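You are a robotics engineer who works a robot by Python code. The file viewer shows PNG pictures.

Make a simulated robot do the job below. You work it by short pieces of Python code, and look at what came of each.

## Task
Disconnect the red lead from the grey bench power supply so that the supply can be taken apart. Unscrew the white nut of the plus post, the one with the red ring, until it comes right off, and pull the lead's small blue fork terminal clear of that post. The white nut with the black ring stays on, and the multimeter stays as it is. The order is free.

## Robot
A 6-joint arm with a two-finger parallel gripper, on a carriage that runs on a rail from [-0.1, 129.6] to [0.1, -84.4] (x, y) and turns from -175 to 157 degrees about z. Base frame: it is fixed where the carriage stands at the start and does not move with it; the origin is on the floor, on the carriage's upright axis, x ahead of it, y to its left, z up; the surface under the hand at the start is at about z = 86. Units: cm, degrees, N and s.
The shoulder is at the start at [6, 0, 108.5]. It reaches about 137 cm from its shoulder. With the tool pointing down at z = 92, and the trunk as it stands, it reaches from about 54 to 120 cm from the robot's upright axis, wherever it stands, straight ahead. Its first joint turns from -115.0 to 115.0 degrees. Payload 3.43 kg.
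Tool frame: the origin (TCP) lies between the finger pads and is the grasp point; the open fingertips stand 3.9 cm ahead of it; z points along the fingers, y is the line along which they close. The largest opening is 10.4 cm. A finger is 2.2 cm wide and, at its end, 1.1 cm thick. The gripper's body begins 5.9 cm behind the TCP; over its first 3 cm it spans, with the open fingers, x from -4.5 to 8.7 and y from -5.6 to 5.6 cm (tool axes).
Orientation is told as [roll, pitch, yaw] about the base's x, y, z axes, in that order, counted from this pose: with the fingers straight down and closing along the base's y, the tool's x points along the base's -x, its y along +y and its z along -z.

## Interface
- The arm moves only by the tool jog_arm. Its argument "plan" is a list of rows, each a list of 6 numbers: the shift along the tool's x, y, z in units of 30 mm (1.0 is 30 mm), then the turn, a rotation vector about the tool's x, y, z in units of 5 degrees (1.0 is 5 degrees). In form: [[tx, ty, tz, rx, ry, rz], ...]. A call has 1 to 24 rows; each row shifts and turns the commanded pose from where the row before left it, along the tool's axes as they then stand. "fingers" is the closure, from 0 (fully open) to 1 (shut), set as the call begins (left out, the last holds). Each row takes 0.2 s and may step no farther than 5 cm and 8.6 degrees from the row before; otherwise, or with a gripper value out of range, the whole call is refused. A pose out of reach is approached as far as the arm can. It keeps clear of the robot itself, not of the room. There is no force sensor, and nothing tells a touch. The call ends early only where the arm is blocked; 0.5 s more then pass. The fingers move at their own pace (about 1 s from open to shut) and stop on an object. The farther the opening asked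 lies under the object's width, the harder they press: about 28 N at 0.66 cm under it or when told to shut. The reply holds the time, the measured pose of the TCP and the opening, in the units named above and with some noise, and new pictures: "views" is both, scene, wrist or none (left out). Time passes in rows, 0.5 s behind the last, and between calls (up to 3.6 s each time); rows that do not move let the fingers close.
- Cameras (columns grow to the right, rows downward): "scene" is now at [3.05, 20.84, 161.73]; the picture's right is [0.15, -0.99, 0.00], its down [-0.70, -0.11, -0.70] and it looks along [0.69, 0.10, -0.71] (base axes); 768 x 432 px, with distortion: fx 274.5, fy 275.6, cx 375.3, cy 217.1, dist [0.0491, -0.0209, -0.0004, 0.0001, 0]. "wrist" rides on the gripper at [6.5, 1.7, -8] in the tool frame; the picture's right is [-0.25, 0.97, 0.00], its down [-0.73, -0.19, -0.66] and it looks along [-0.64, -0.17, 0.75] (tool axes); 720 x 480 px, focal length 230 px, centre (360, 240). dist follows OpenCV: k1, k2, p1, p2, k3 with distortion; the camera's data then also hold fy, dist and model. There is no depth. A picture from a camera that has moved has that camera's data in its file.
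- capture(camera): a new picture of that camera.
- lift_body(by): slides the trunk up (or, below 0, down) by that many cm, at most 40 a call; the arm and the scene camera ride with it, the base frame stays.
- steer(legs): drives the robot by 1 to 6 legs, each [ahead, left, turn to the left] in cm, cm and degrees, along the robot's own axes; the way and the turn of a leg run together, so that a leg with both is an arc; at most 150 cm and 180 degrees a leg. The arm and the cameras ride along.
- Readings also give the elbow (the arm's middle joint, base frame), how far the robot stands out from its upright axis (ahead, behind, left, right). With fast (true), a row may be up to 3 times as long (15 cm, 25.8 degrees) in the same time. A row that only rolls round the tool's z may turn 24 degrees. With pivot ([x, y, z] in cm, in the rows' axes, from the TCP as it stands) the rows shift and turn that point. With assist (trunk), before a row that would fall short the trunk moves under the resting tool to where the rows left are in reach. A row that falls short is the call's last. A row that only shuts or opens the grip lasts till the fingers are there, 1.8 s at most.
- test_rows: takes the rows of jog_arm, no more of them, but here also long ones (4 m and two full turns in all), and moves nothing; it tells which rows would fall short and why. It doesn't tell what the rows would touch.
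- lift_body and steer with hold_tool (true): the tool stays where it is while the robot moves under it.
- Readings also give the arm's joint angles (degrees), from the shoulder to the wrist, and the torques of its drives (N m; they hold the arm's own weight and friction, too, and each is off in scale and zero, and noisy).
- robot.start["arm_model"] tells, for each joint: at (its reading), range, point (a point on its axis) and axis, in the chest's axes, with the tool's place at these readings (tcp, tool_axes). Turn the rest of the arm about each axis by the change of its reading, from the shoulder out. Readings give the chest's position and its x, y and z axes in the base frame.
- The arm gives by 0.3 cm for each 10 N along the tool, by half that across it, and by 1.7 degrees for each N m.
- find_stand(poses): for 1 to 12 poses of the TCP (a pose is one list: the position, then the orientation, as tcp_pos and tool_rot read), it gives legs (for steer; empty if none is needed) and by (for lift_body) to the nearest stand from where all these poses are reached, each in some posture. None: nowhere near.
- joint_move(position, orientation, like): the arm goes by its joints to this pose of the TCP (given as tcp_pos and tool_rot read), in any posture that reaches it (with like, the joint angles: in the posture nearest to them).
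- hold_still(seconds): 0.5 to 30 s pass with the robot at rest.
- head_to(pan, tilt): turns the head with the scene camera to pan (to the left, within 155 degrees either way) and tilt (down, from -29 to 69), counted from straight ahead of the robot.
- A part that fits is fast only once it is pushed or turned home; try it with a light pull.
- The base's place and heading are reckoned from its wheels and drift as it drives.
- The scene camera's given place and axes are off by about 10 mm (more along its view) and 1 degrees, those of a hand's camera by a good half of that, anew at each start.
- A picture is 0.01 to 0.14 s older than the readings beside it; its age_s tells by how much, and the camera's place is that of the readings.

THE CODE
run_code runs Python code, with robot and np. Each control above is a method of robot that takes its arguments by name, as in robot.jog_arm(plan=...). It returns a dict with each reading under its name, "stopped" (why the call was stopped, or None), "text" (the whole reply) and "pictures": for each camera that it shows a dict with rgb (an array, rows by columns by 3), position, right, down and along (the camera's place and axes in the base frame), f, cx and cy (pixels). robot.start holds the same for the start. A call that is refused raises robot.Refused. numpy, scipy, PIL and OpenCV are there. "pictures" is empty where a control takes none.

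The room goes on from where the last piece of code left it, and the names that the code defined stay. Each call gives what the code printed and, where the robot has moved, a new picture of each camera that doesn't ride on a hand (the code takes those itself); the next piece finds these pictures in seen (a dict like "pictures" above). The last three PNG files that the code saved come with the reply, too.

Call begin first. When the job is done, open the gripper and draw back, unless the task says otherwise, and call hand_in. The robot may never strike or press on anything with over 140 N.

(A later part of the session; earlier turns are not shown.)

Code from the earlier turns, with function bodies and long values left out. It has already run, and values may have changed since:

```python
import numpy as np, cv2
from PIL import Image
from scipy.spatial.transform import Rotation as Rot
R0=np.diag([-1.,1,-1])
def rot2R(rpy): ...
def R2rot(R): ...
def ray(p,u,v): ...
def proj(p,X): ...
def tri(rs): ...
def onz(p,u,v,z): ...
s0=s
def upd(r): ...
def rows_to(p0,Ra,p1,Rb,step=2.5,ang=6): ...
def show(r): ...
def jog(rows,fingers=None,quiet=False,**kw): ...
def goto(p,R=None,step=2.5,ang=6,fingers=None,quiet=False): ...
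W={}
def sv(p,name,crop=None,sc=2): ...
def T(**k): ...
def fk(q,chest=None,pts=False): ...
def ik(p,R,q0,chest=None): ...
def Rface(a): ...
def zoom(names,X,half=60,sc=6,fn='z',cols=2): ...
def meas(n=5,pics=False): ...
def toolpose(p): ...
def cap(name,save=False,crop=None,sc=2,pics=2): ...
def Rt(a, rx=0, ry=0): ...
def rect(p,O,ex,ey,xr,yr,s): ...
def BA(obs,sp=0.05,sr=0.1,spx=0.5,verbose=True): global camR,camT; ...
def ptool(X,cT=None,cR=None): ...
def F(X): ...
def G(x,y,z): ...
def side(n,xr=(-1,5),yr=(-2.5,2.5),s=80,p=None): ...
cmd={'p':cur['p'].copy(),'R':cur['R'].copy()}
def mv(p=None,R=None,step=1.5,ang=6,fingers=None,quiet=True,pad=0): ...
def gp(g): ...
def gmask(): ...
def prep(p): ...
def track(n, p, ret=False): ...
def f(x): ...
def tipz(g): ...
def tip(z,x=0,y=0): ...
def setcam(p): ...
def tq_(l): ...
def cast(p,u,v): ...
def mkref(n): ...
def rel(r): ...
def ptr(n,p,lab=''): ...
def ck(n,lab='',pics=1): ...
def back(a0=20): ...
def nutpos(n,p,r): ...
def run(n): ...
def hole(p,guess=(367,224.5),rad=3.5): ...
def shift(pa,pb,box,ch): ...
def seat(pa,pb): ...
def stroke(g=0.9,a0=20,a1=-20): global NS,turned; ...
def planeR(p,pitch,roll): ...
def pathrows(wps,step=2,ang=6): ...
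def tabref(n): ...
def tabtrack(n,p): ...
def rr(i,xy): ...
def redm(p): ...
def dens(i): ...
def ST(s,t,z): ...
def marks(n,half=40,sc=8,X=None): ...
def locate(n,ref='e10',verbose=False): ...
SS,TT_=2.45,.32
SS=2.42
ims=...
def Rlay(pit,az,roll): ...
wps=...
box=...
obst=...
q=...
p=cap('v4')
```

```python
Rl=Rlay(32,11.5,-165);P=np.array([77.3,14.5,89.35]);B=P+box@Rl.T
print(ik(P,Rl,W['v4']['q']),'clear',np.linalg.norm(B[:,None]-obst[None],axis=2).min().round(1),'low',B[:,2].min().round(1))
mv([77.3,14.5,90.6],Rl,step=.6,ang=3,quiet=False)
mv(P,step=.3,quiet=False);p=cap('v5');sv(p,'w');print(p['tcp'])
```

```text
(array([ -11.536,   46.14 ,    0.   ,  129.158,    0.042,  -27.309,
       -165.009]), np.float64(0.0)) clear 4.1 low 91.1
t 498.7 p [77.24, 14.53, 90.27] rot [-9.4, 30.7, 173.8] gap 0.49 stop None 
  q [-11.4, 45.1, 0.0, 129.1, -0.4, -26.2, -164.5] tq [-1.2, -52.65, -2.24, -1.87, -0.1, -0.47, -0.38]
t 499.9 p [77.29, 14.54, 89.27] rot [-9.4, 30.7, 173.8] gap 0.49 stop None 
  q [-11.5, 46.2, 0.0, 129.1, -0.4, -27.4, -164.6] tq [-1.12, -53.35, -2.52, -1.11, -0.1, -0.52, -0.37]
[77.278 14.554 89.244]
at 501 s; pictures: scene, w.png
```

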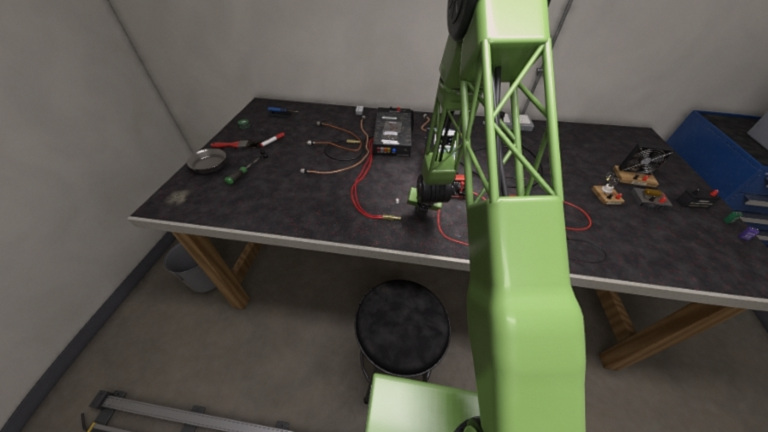

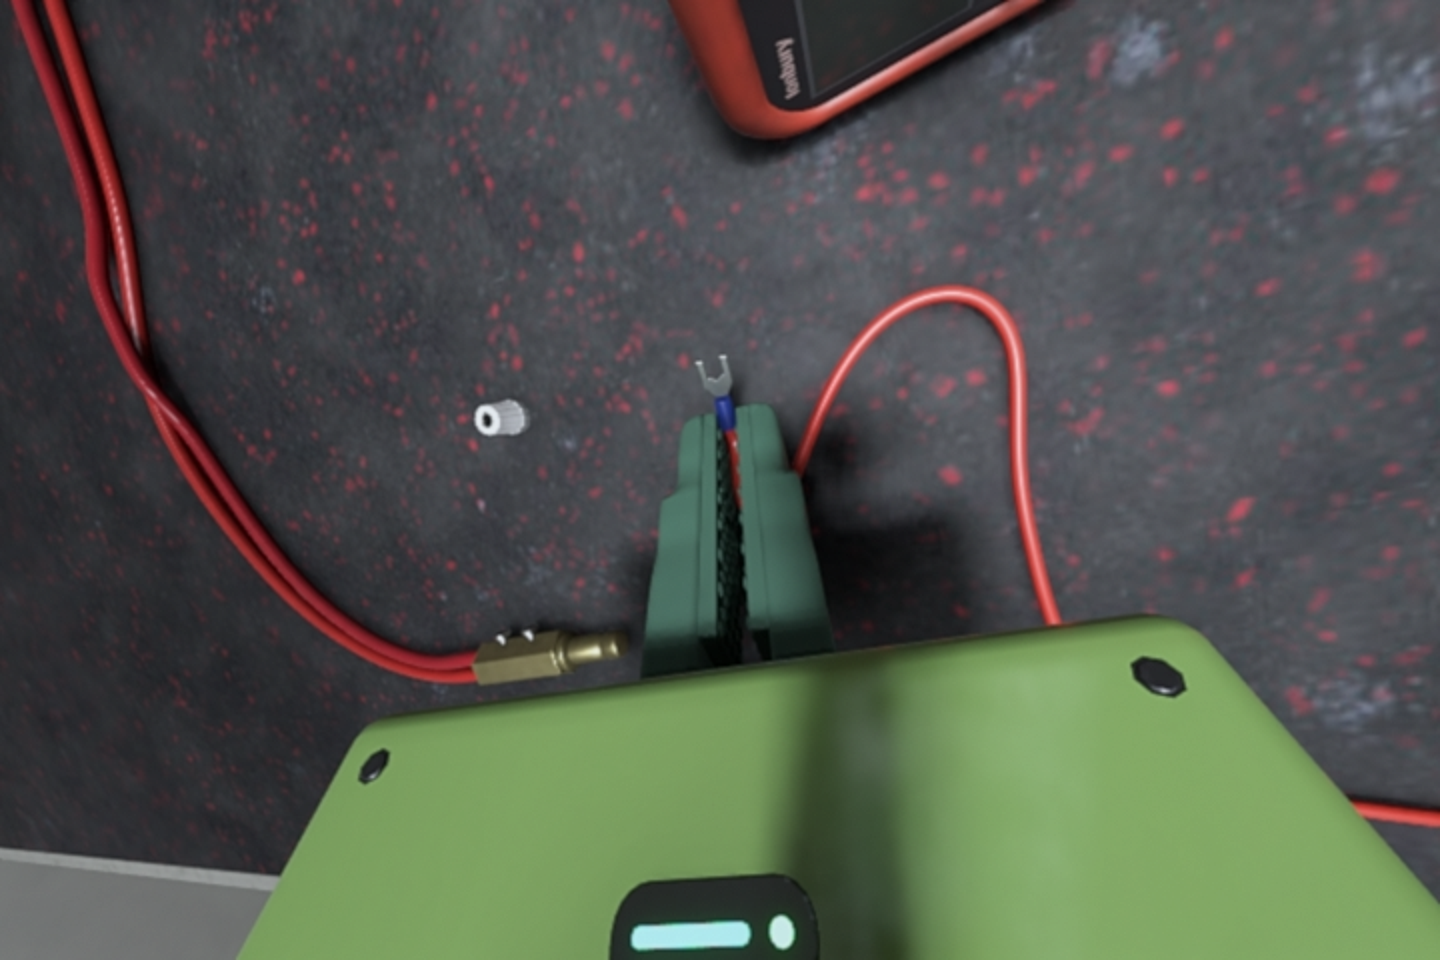

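```python
mv(fingers=gp(.9),pad=2);a=cap('x0',pics=1)
mv(P+[0,0,.15],fingers=gp(1.7),pad=2);b=cap('x1',pics=1)
mv(P-Rl[:,2]*1.0+[0,0,.15],step=.3);mv(fingers=gp(3.2),pad=2)
mv(P-Rl[:,2]*5+[0,0,.15],step=.5,quiet=False);c=cap('x2')
Image.fromarray(np.hstack([cv2.resize(p['rgb'][130:290,290:450],None,fx=4,fy=4,interpolation=cv2.INTER_CUBIC) for p in(a,b)])).save('z.png');sv(c,'w')
```

```text
t 507.6 p [74.7, 14.07, 93.54] rot [-9.4, 30.7, 173.8] gap 3.22 stop None 
  q [-11.5, 41.6, 0.0, 132.4, -0.4, -26.0, -164.6] tq [-0.97, -49.38, -2.47, -1.72, -0.07, -0.52, -0.39]
at 509 s; pictures: scene, z.png, w.png
```

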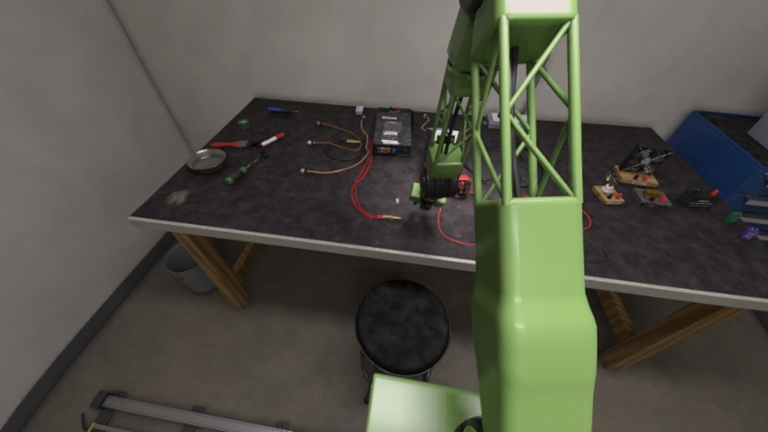

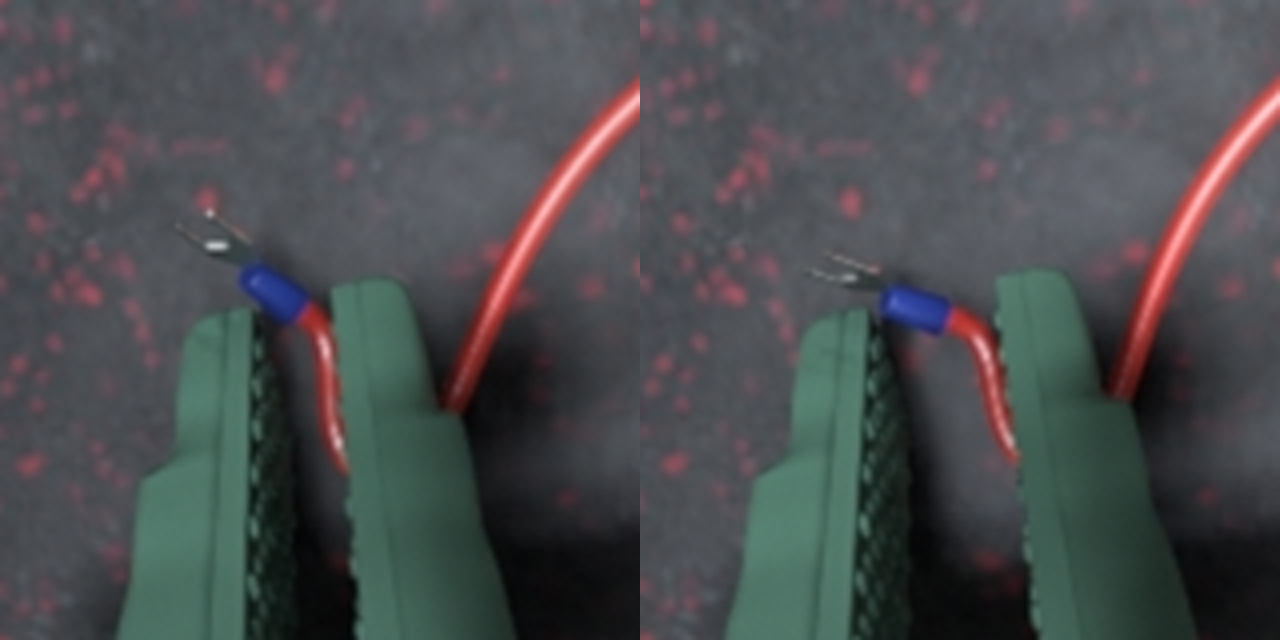

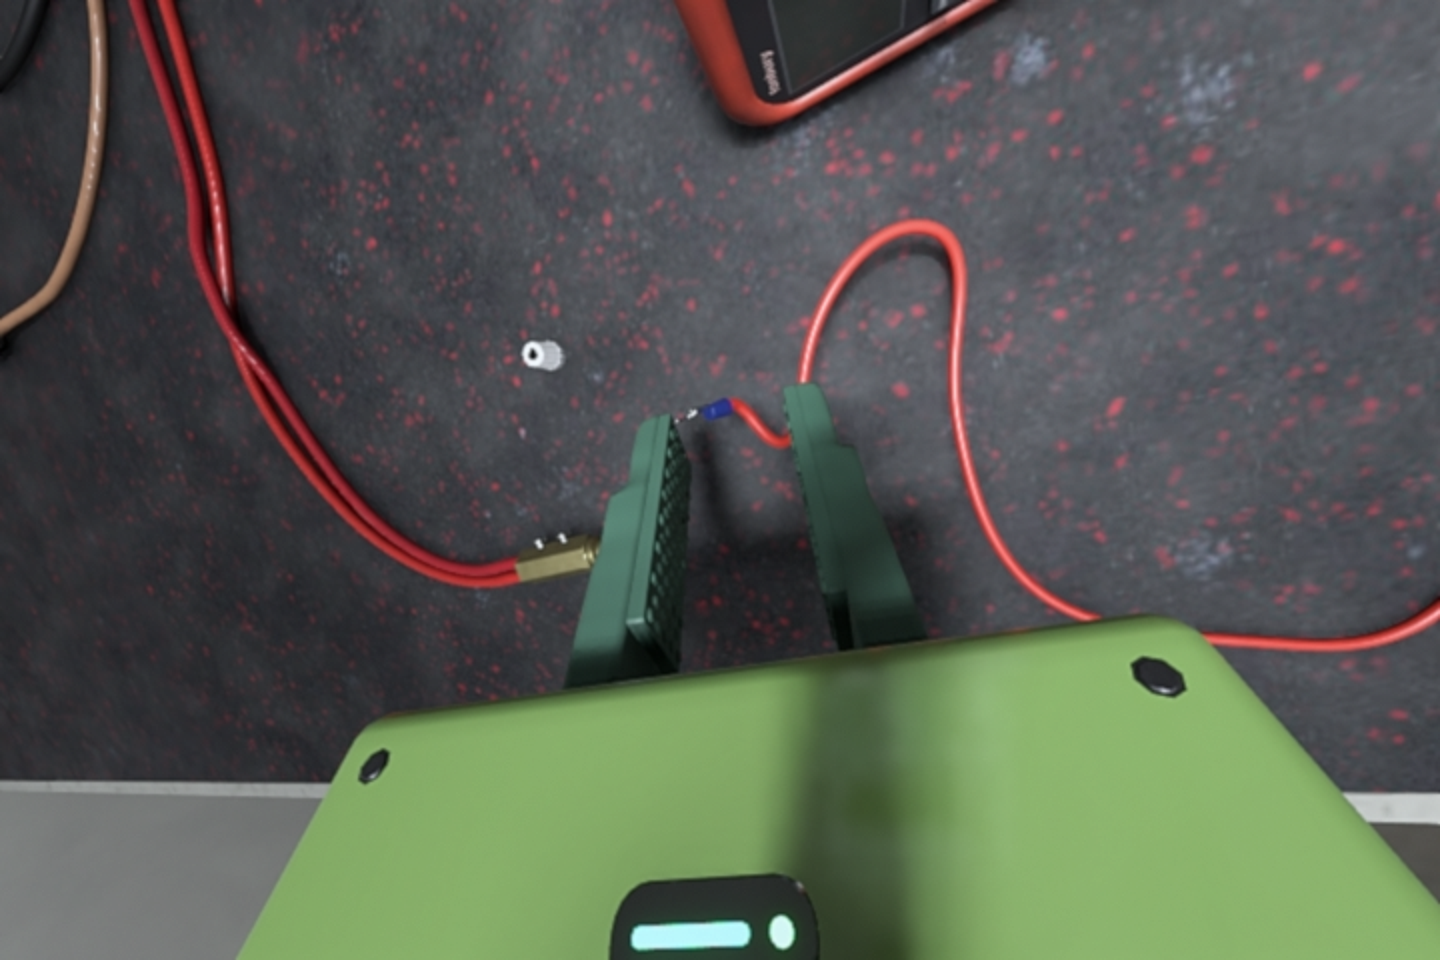

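```python
def blue(p):
    a=p['rgb'].astype(int);m=(a[...,2]-a[...,0]>45)&(a[...,2]-a[...,1]>45);m[:100]=0;m[330:]=0;m[:,:250]=0;m[:,480:]=0
    v,u=np.nonzero(m);return np.array([u.mean(),v.mean()])
Pn=cmd['p'].copy()
mv(Pn+[0,-1.2,0],step=.3);d=cap('x3')
print(blue(c),blue(d),tri([ray(c,*blue(c)),ray(d,*blue(d))]),onz(c,*blue(c),86.4),onz(d,*blue(d),86.4))
Image.fromarray(np.hstack([cv2.resize(p['rgb'][130:290,290:450],None,fx=5,fy=5,interpolation=cv2.INTER_CUBIC) for p in(c,d)])).save('z.png')
```

```text
[358.226 204.462] [356.097 204.25 ] (array([76.861, 42.936, -9.173]), [0.19, 0.19]) [76.85  16.005 86.4  ] [76.892 15.043 86.4  ]
at 511 s; pictures: scene, z.png
```

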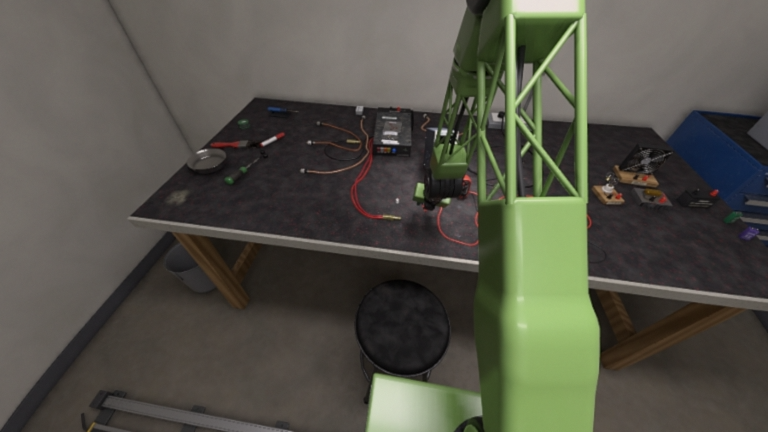

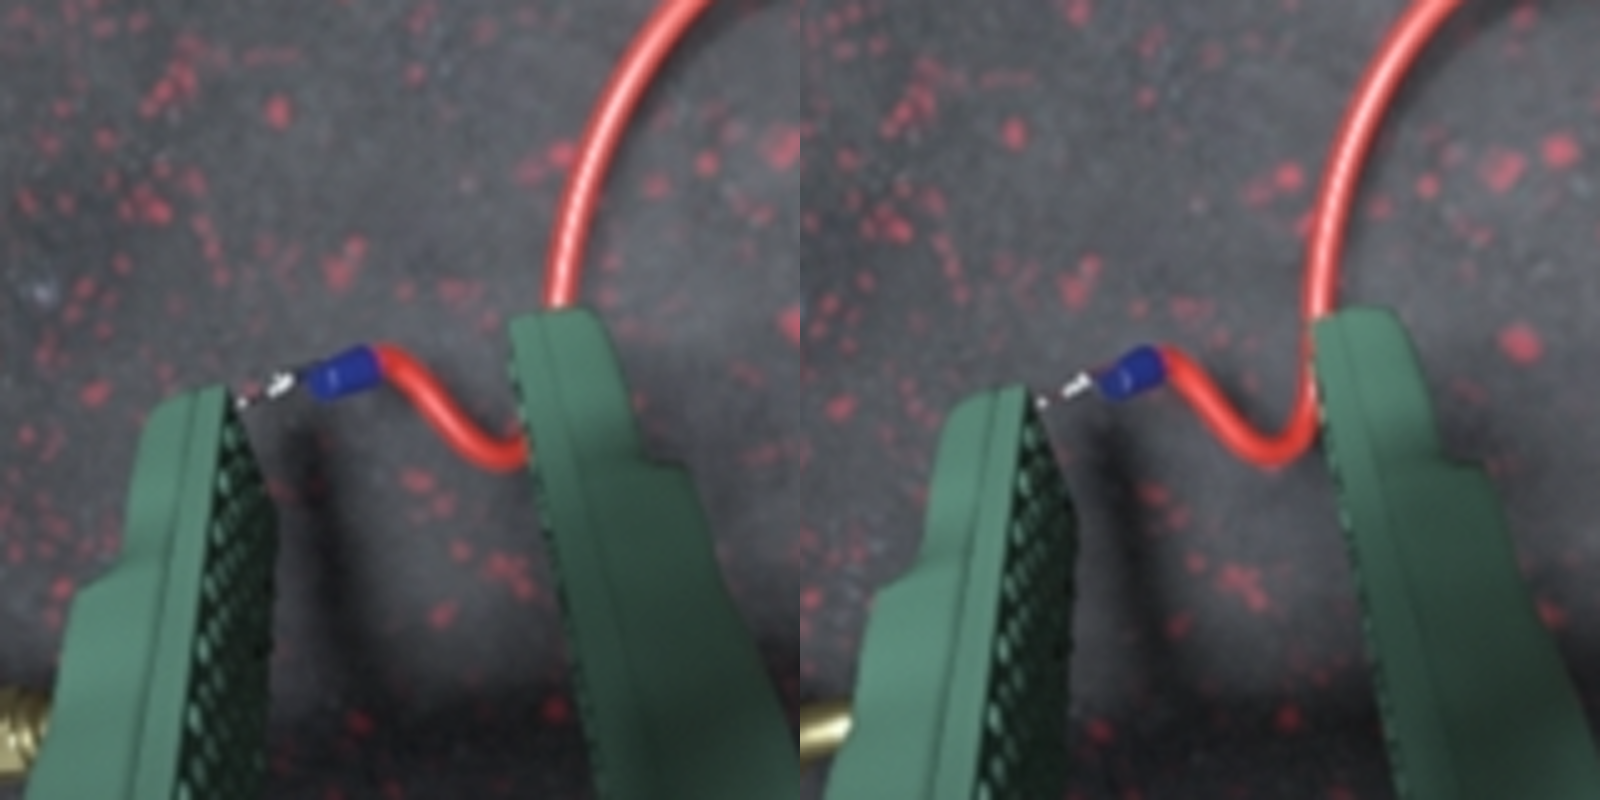

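```python
mv([75.8,15.2,91.6],step=.35);a=cap('x4',pics=1)
mv([76.6,17,89.95],step=.3,quiet=False);b=cap('x5',pics=1)
Image.fromarray(np.hstack([cv2.resize(p['rgb'][110:310,270:470],None,fx=4,fy=4,interpolation=cv2.INTER_CUBIC) for p in(a,b)])).save('z.png')
print(blue(a),blue(b))
```

```text
t 516.4 p [76.52, 16.87, 89.77] rot [-9.5, 30.8, 173.8] gap 3.22 stop None 
  q [-13.8, 45.6, 0.0, 129.4, 2.4, -27.0, -165.0] tq [-1.26, -52.91, -2.6, -1.37, -0.11, -0.49, -0.37]
[362.38  206.769] [352.663 189.337]
at 517 s; pictures: scene, z.png
```

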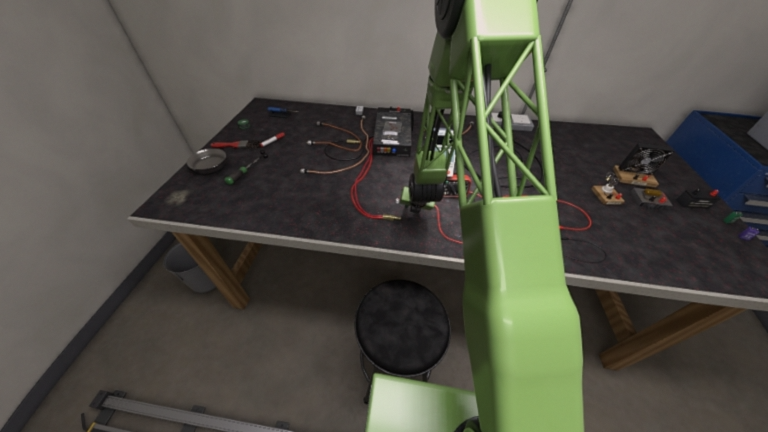

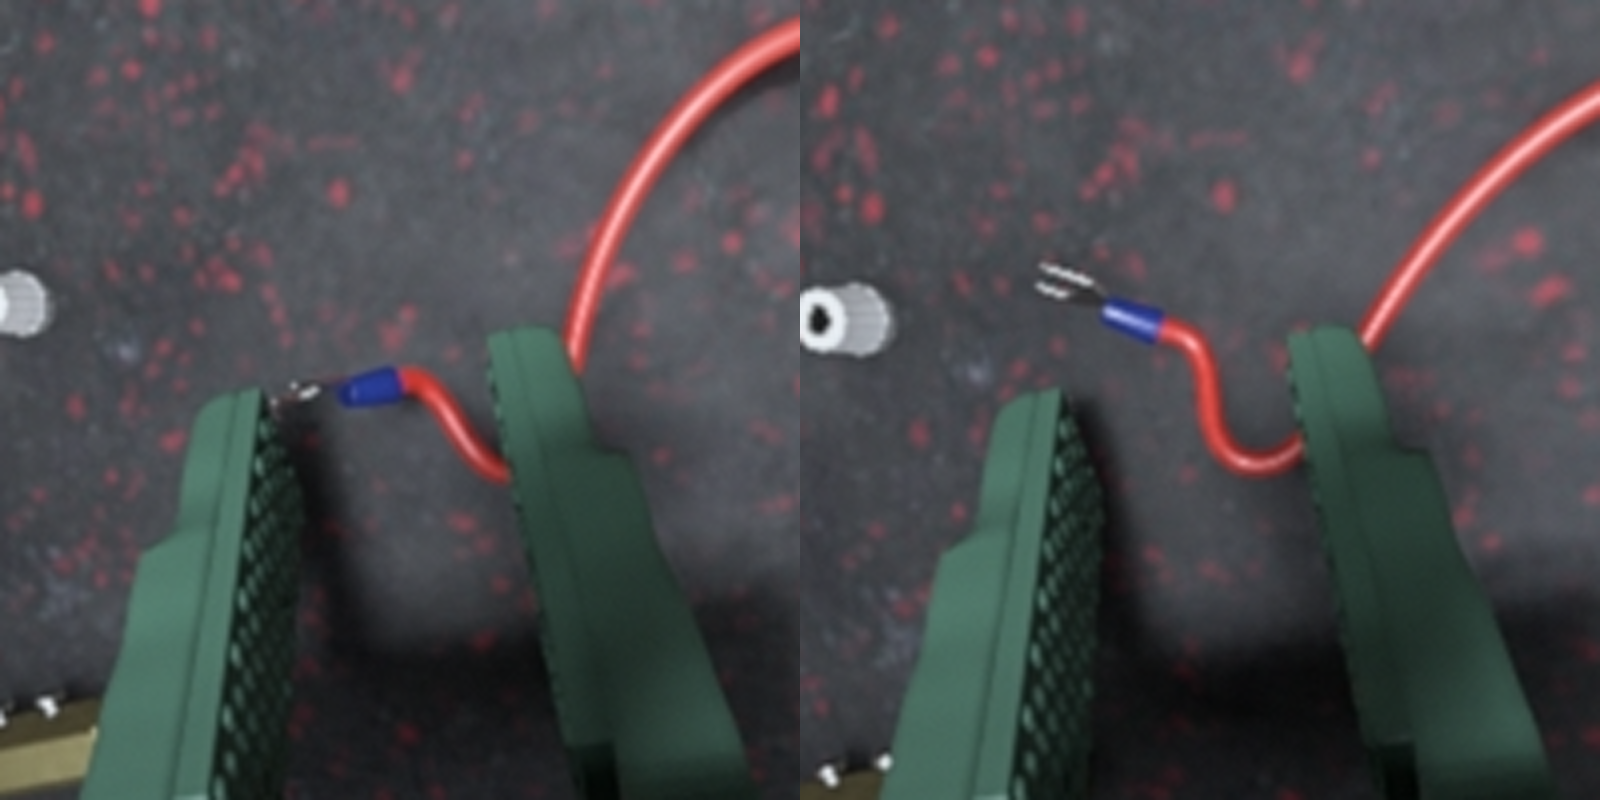

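```python
mv([76.4,17.2,90.8],step=.2);mv(fingers=gp(5.5),pad=2);a=cap('x6',pics=1)
mv([75.6,17.2,94],step=.4);b=cap('x7',pics=1)
mv([75.6,15.2,96.5],step=.6);c=cap('x8',pics=1)
Image.fromarray(np.hstack([cv2.resize(p['rgb'][110:310,270:470],None,fx=2.6,fy=2.6,interpolation=cv2.INTER_CUBIC) for p in(a,b,c)])).save('z.png')
print([onz(p,*blue(p),86.4) for p in(a,b,c)],tri([ray(p,*blue(p)) for p in(b,c)]))
```

```text
[array([79.813, 18.068, 86.4  ]), array([79.777, 18.031, 86.4  ]), array([79.831, 18.143, 86.4  ])] (array([79.651, 17.72 , 87.849]), [0.03, 0.03])
at 525 s; pictures: scene, z.png
```

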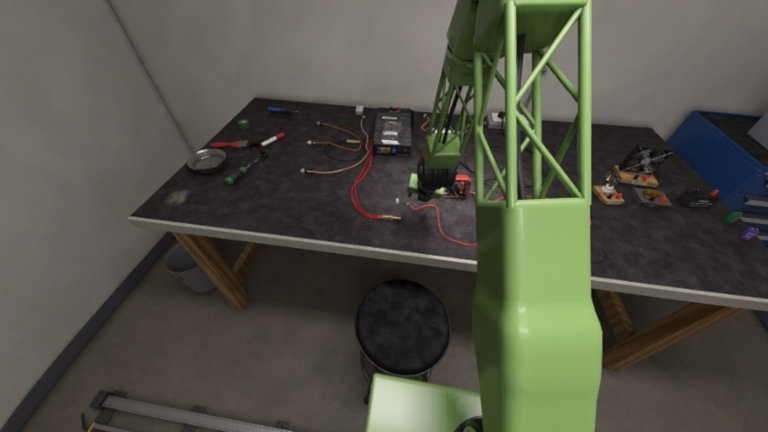

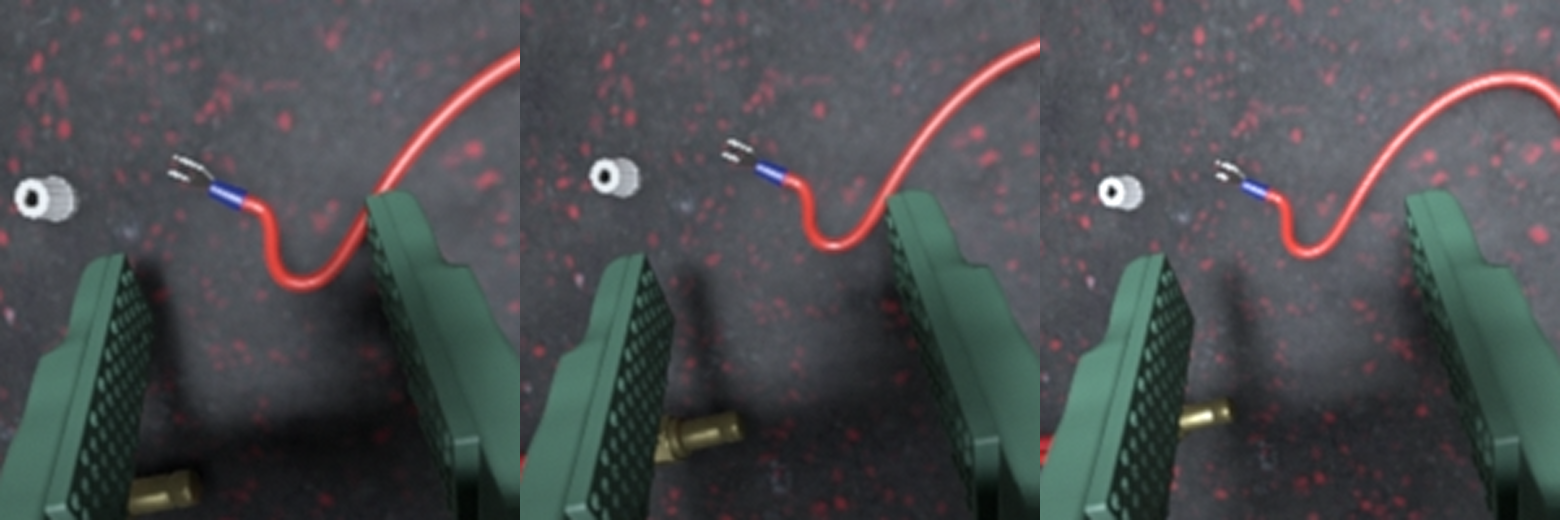

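```python
mv([76,10,104],Rlay(50,9,-160),step=1.5,ang=5,fingers=0,quiet=False)
mv(W['e10']['tcp'],W['e10']['R'],step=1.2,ang=5,quiet=False);p=cap('fin')
print(mkref('e10'));ptr('e10',p,'final')
Image.fromarray(np.vstack([cv2.resize(W[n]['rgb'][0:320,120:720],None,fx=2.2,fy=2.2,interpolation=cv2.INTER_CUBIC) for n in('e10','fin')])).save('z.png')
```

```text
t 526.3 p [75.96, 9.97, 103.86] rot [-22.0, 45.9, 159.9] gap 10.38 stop None 
  q [-7.8, 34.7, 0.0, 137.0, -1.5, -41.7, -159.8] tq [-1.35, -43.89, -2.66, -2.46, -0.1, -0.98, -0.41]
t 528.2 p [81.33, 4.46, 104.31] rot [-49.6, 51.2, 133.5] gap 10.38 stop None 
  q [-1.1, 39.8, 0.0, 135.6, -9.2, -61.5, -147.7] tq [-1.38, -46.62, -2.72, -1.8, -0.04, -1.12, -0.39]
{'s': 45, 'm': 31, 't': 150}
final    g10.38 | hand/sup -0.10  0.33  0.03 -0.47 -0.24  0.11 | sup  0.00 -0.79  0.29 | met  0.23 -1.45 -1.37 -0.30  0.40  0.20
at 529 s; pictures: scene, z.png
```

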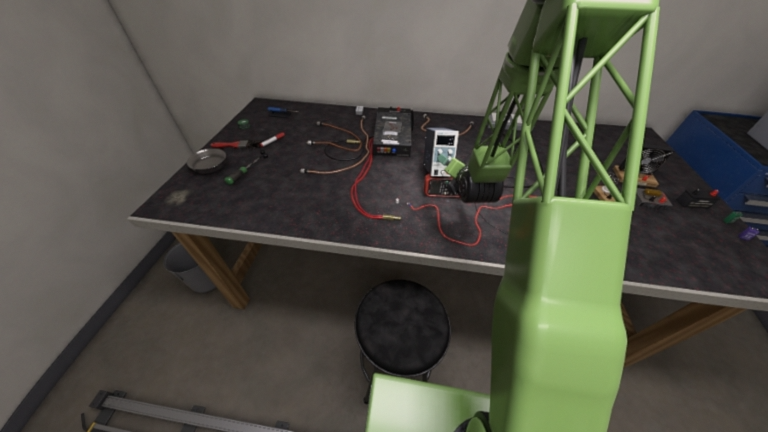

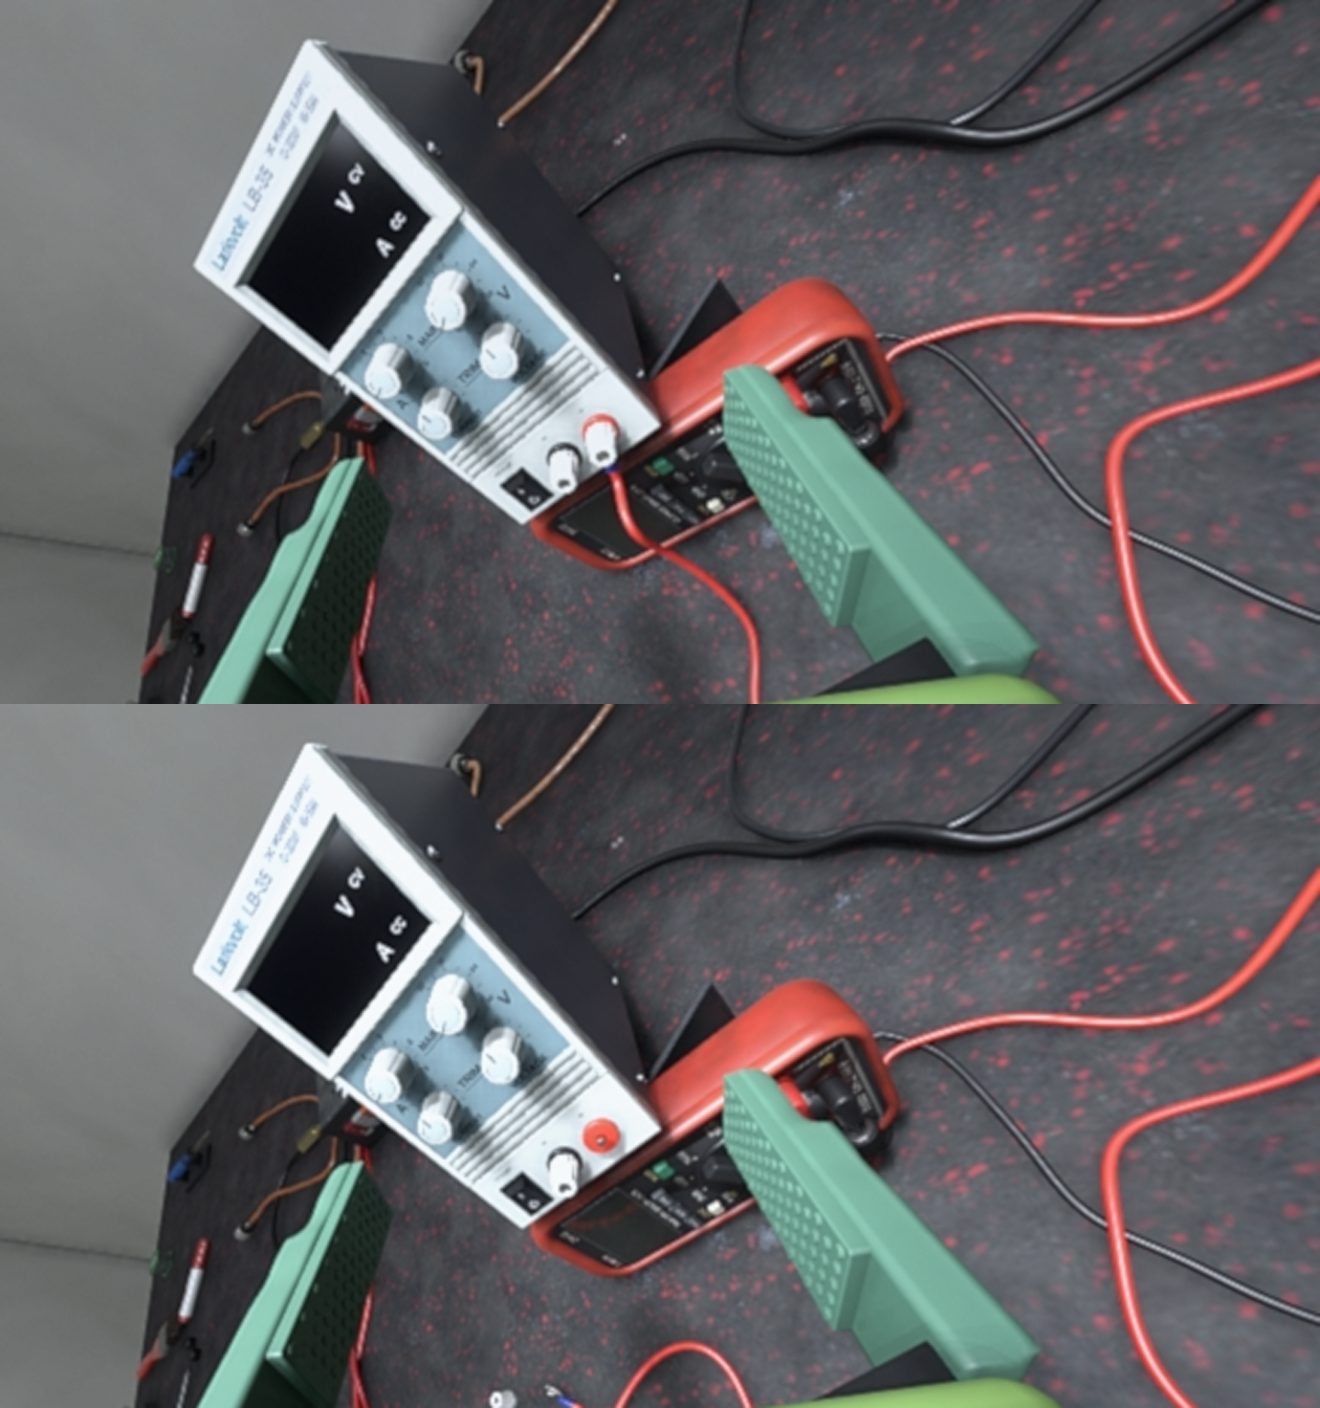

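```python
mv([76,2,113],step=2);mv([72,-8,128],Rface(-40),step=2,quiet=False)
robot.hold_still(seconds=3);p=cap('last');sv(p,'w')
s=robot.capture(camera='scene')['pictures']['scene']
Image.fromarray(np.hstack([cv2.resize(x['rgb'][100:260,340:520],None,fx=4,fy=4,interpolation=cv2.INTER_CUBIC) for x in(s0,s)])).save('z.png')
```

```text
t 533.4 p [71.99, -7.94, 127.8] rot [-57.6, 35.1, 116.8] gap 10.38 stop None 
  q [12.4, 13.4, 0.0, 136.0, -30.3, -36.0, -113.2] tq [-1.75, -26.93, -2.43, -7.99, 0.15, -1.02, -0.37]
at 537 s; pictures: scene, w.png, z.png
```

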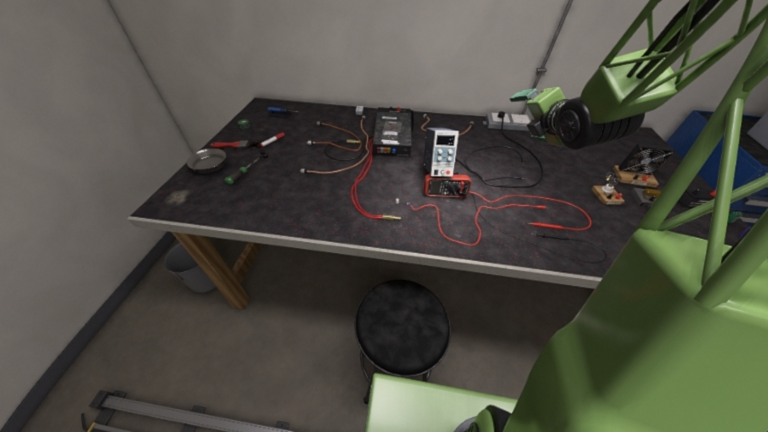

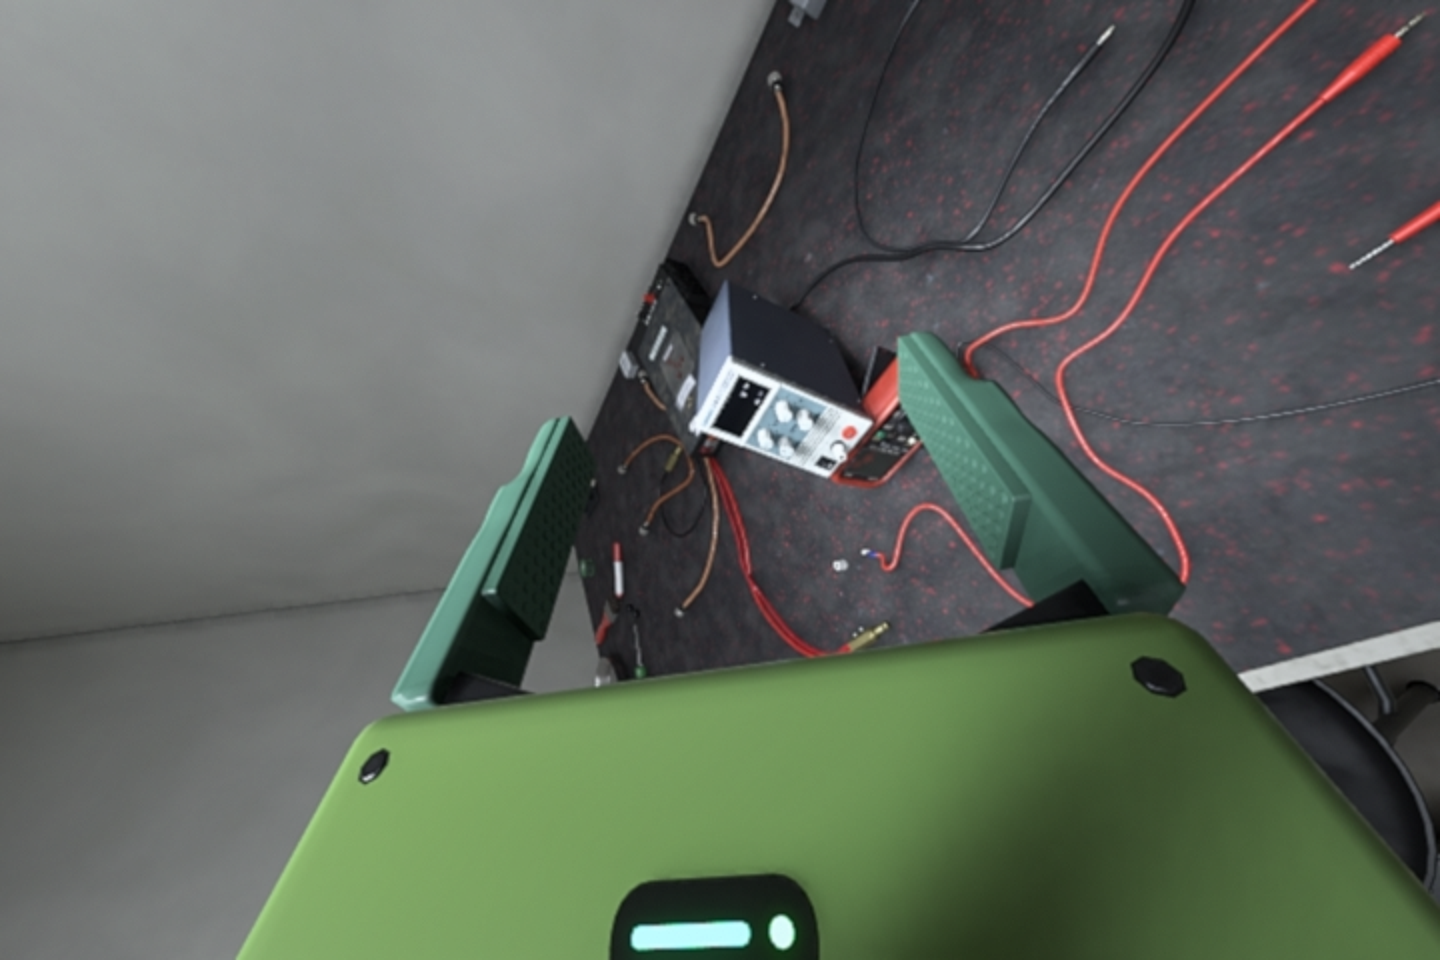

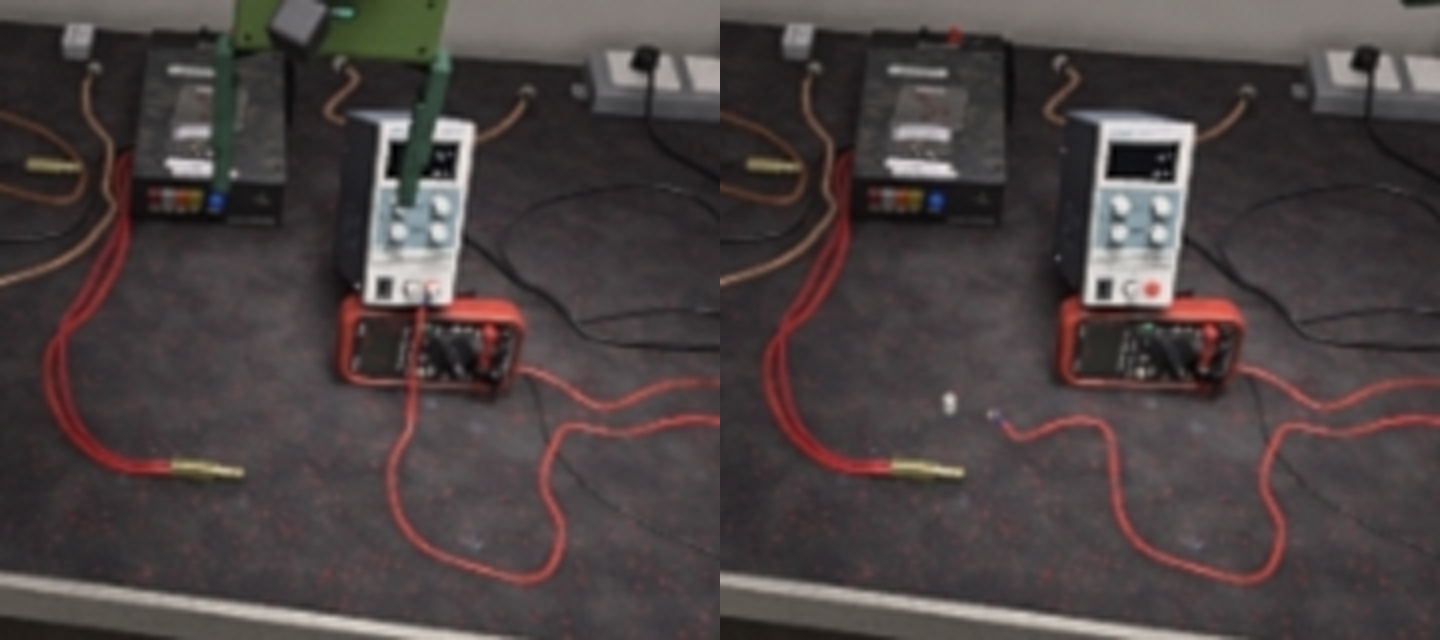

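Request:
hand_in()

```text
Handed in.
```

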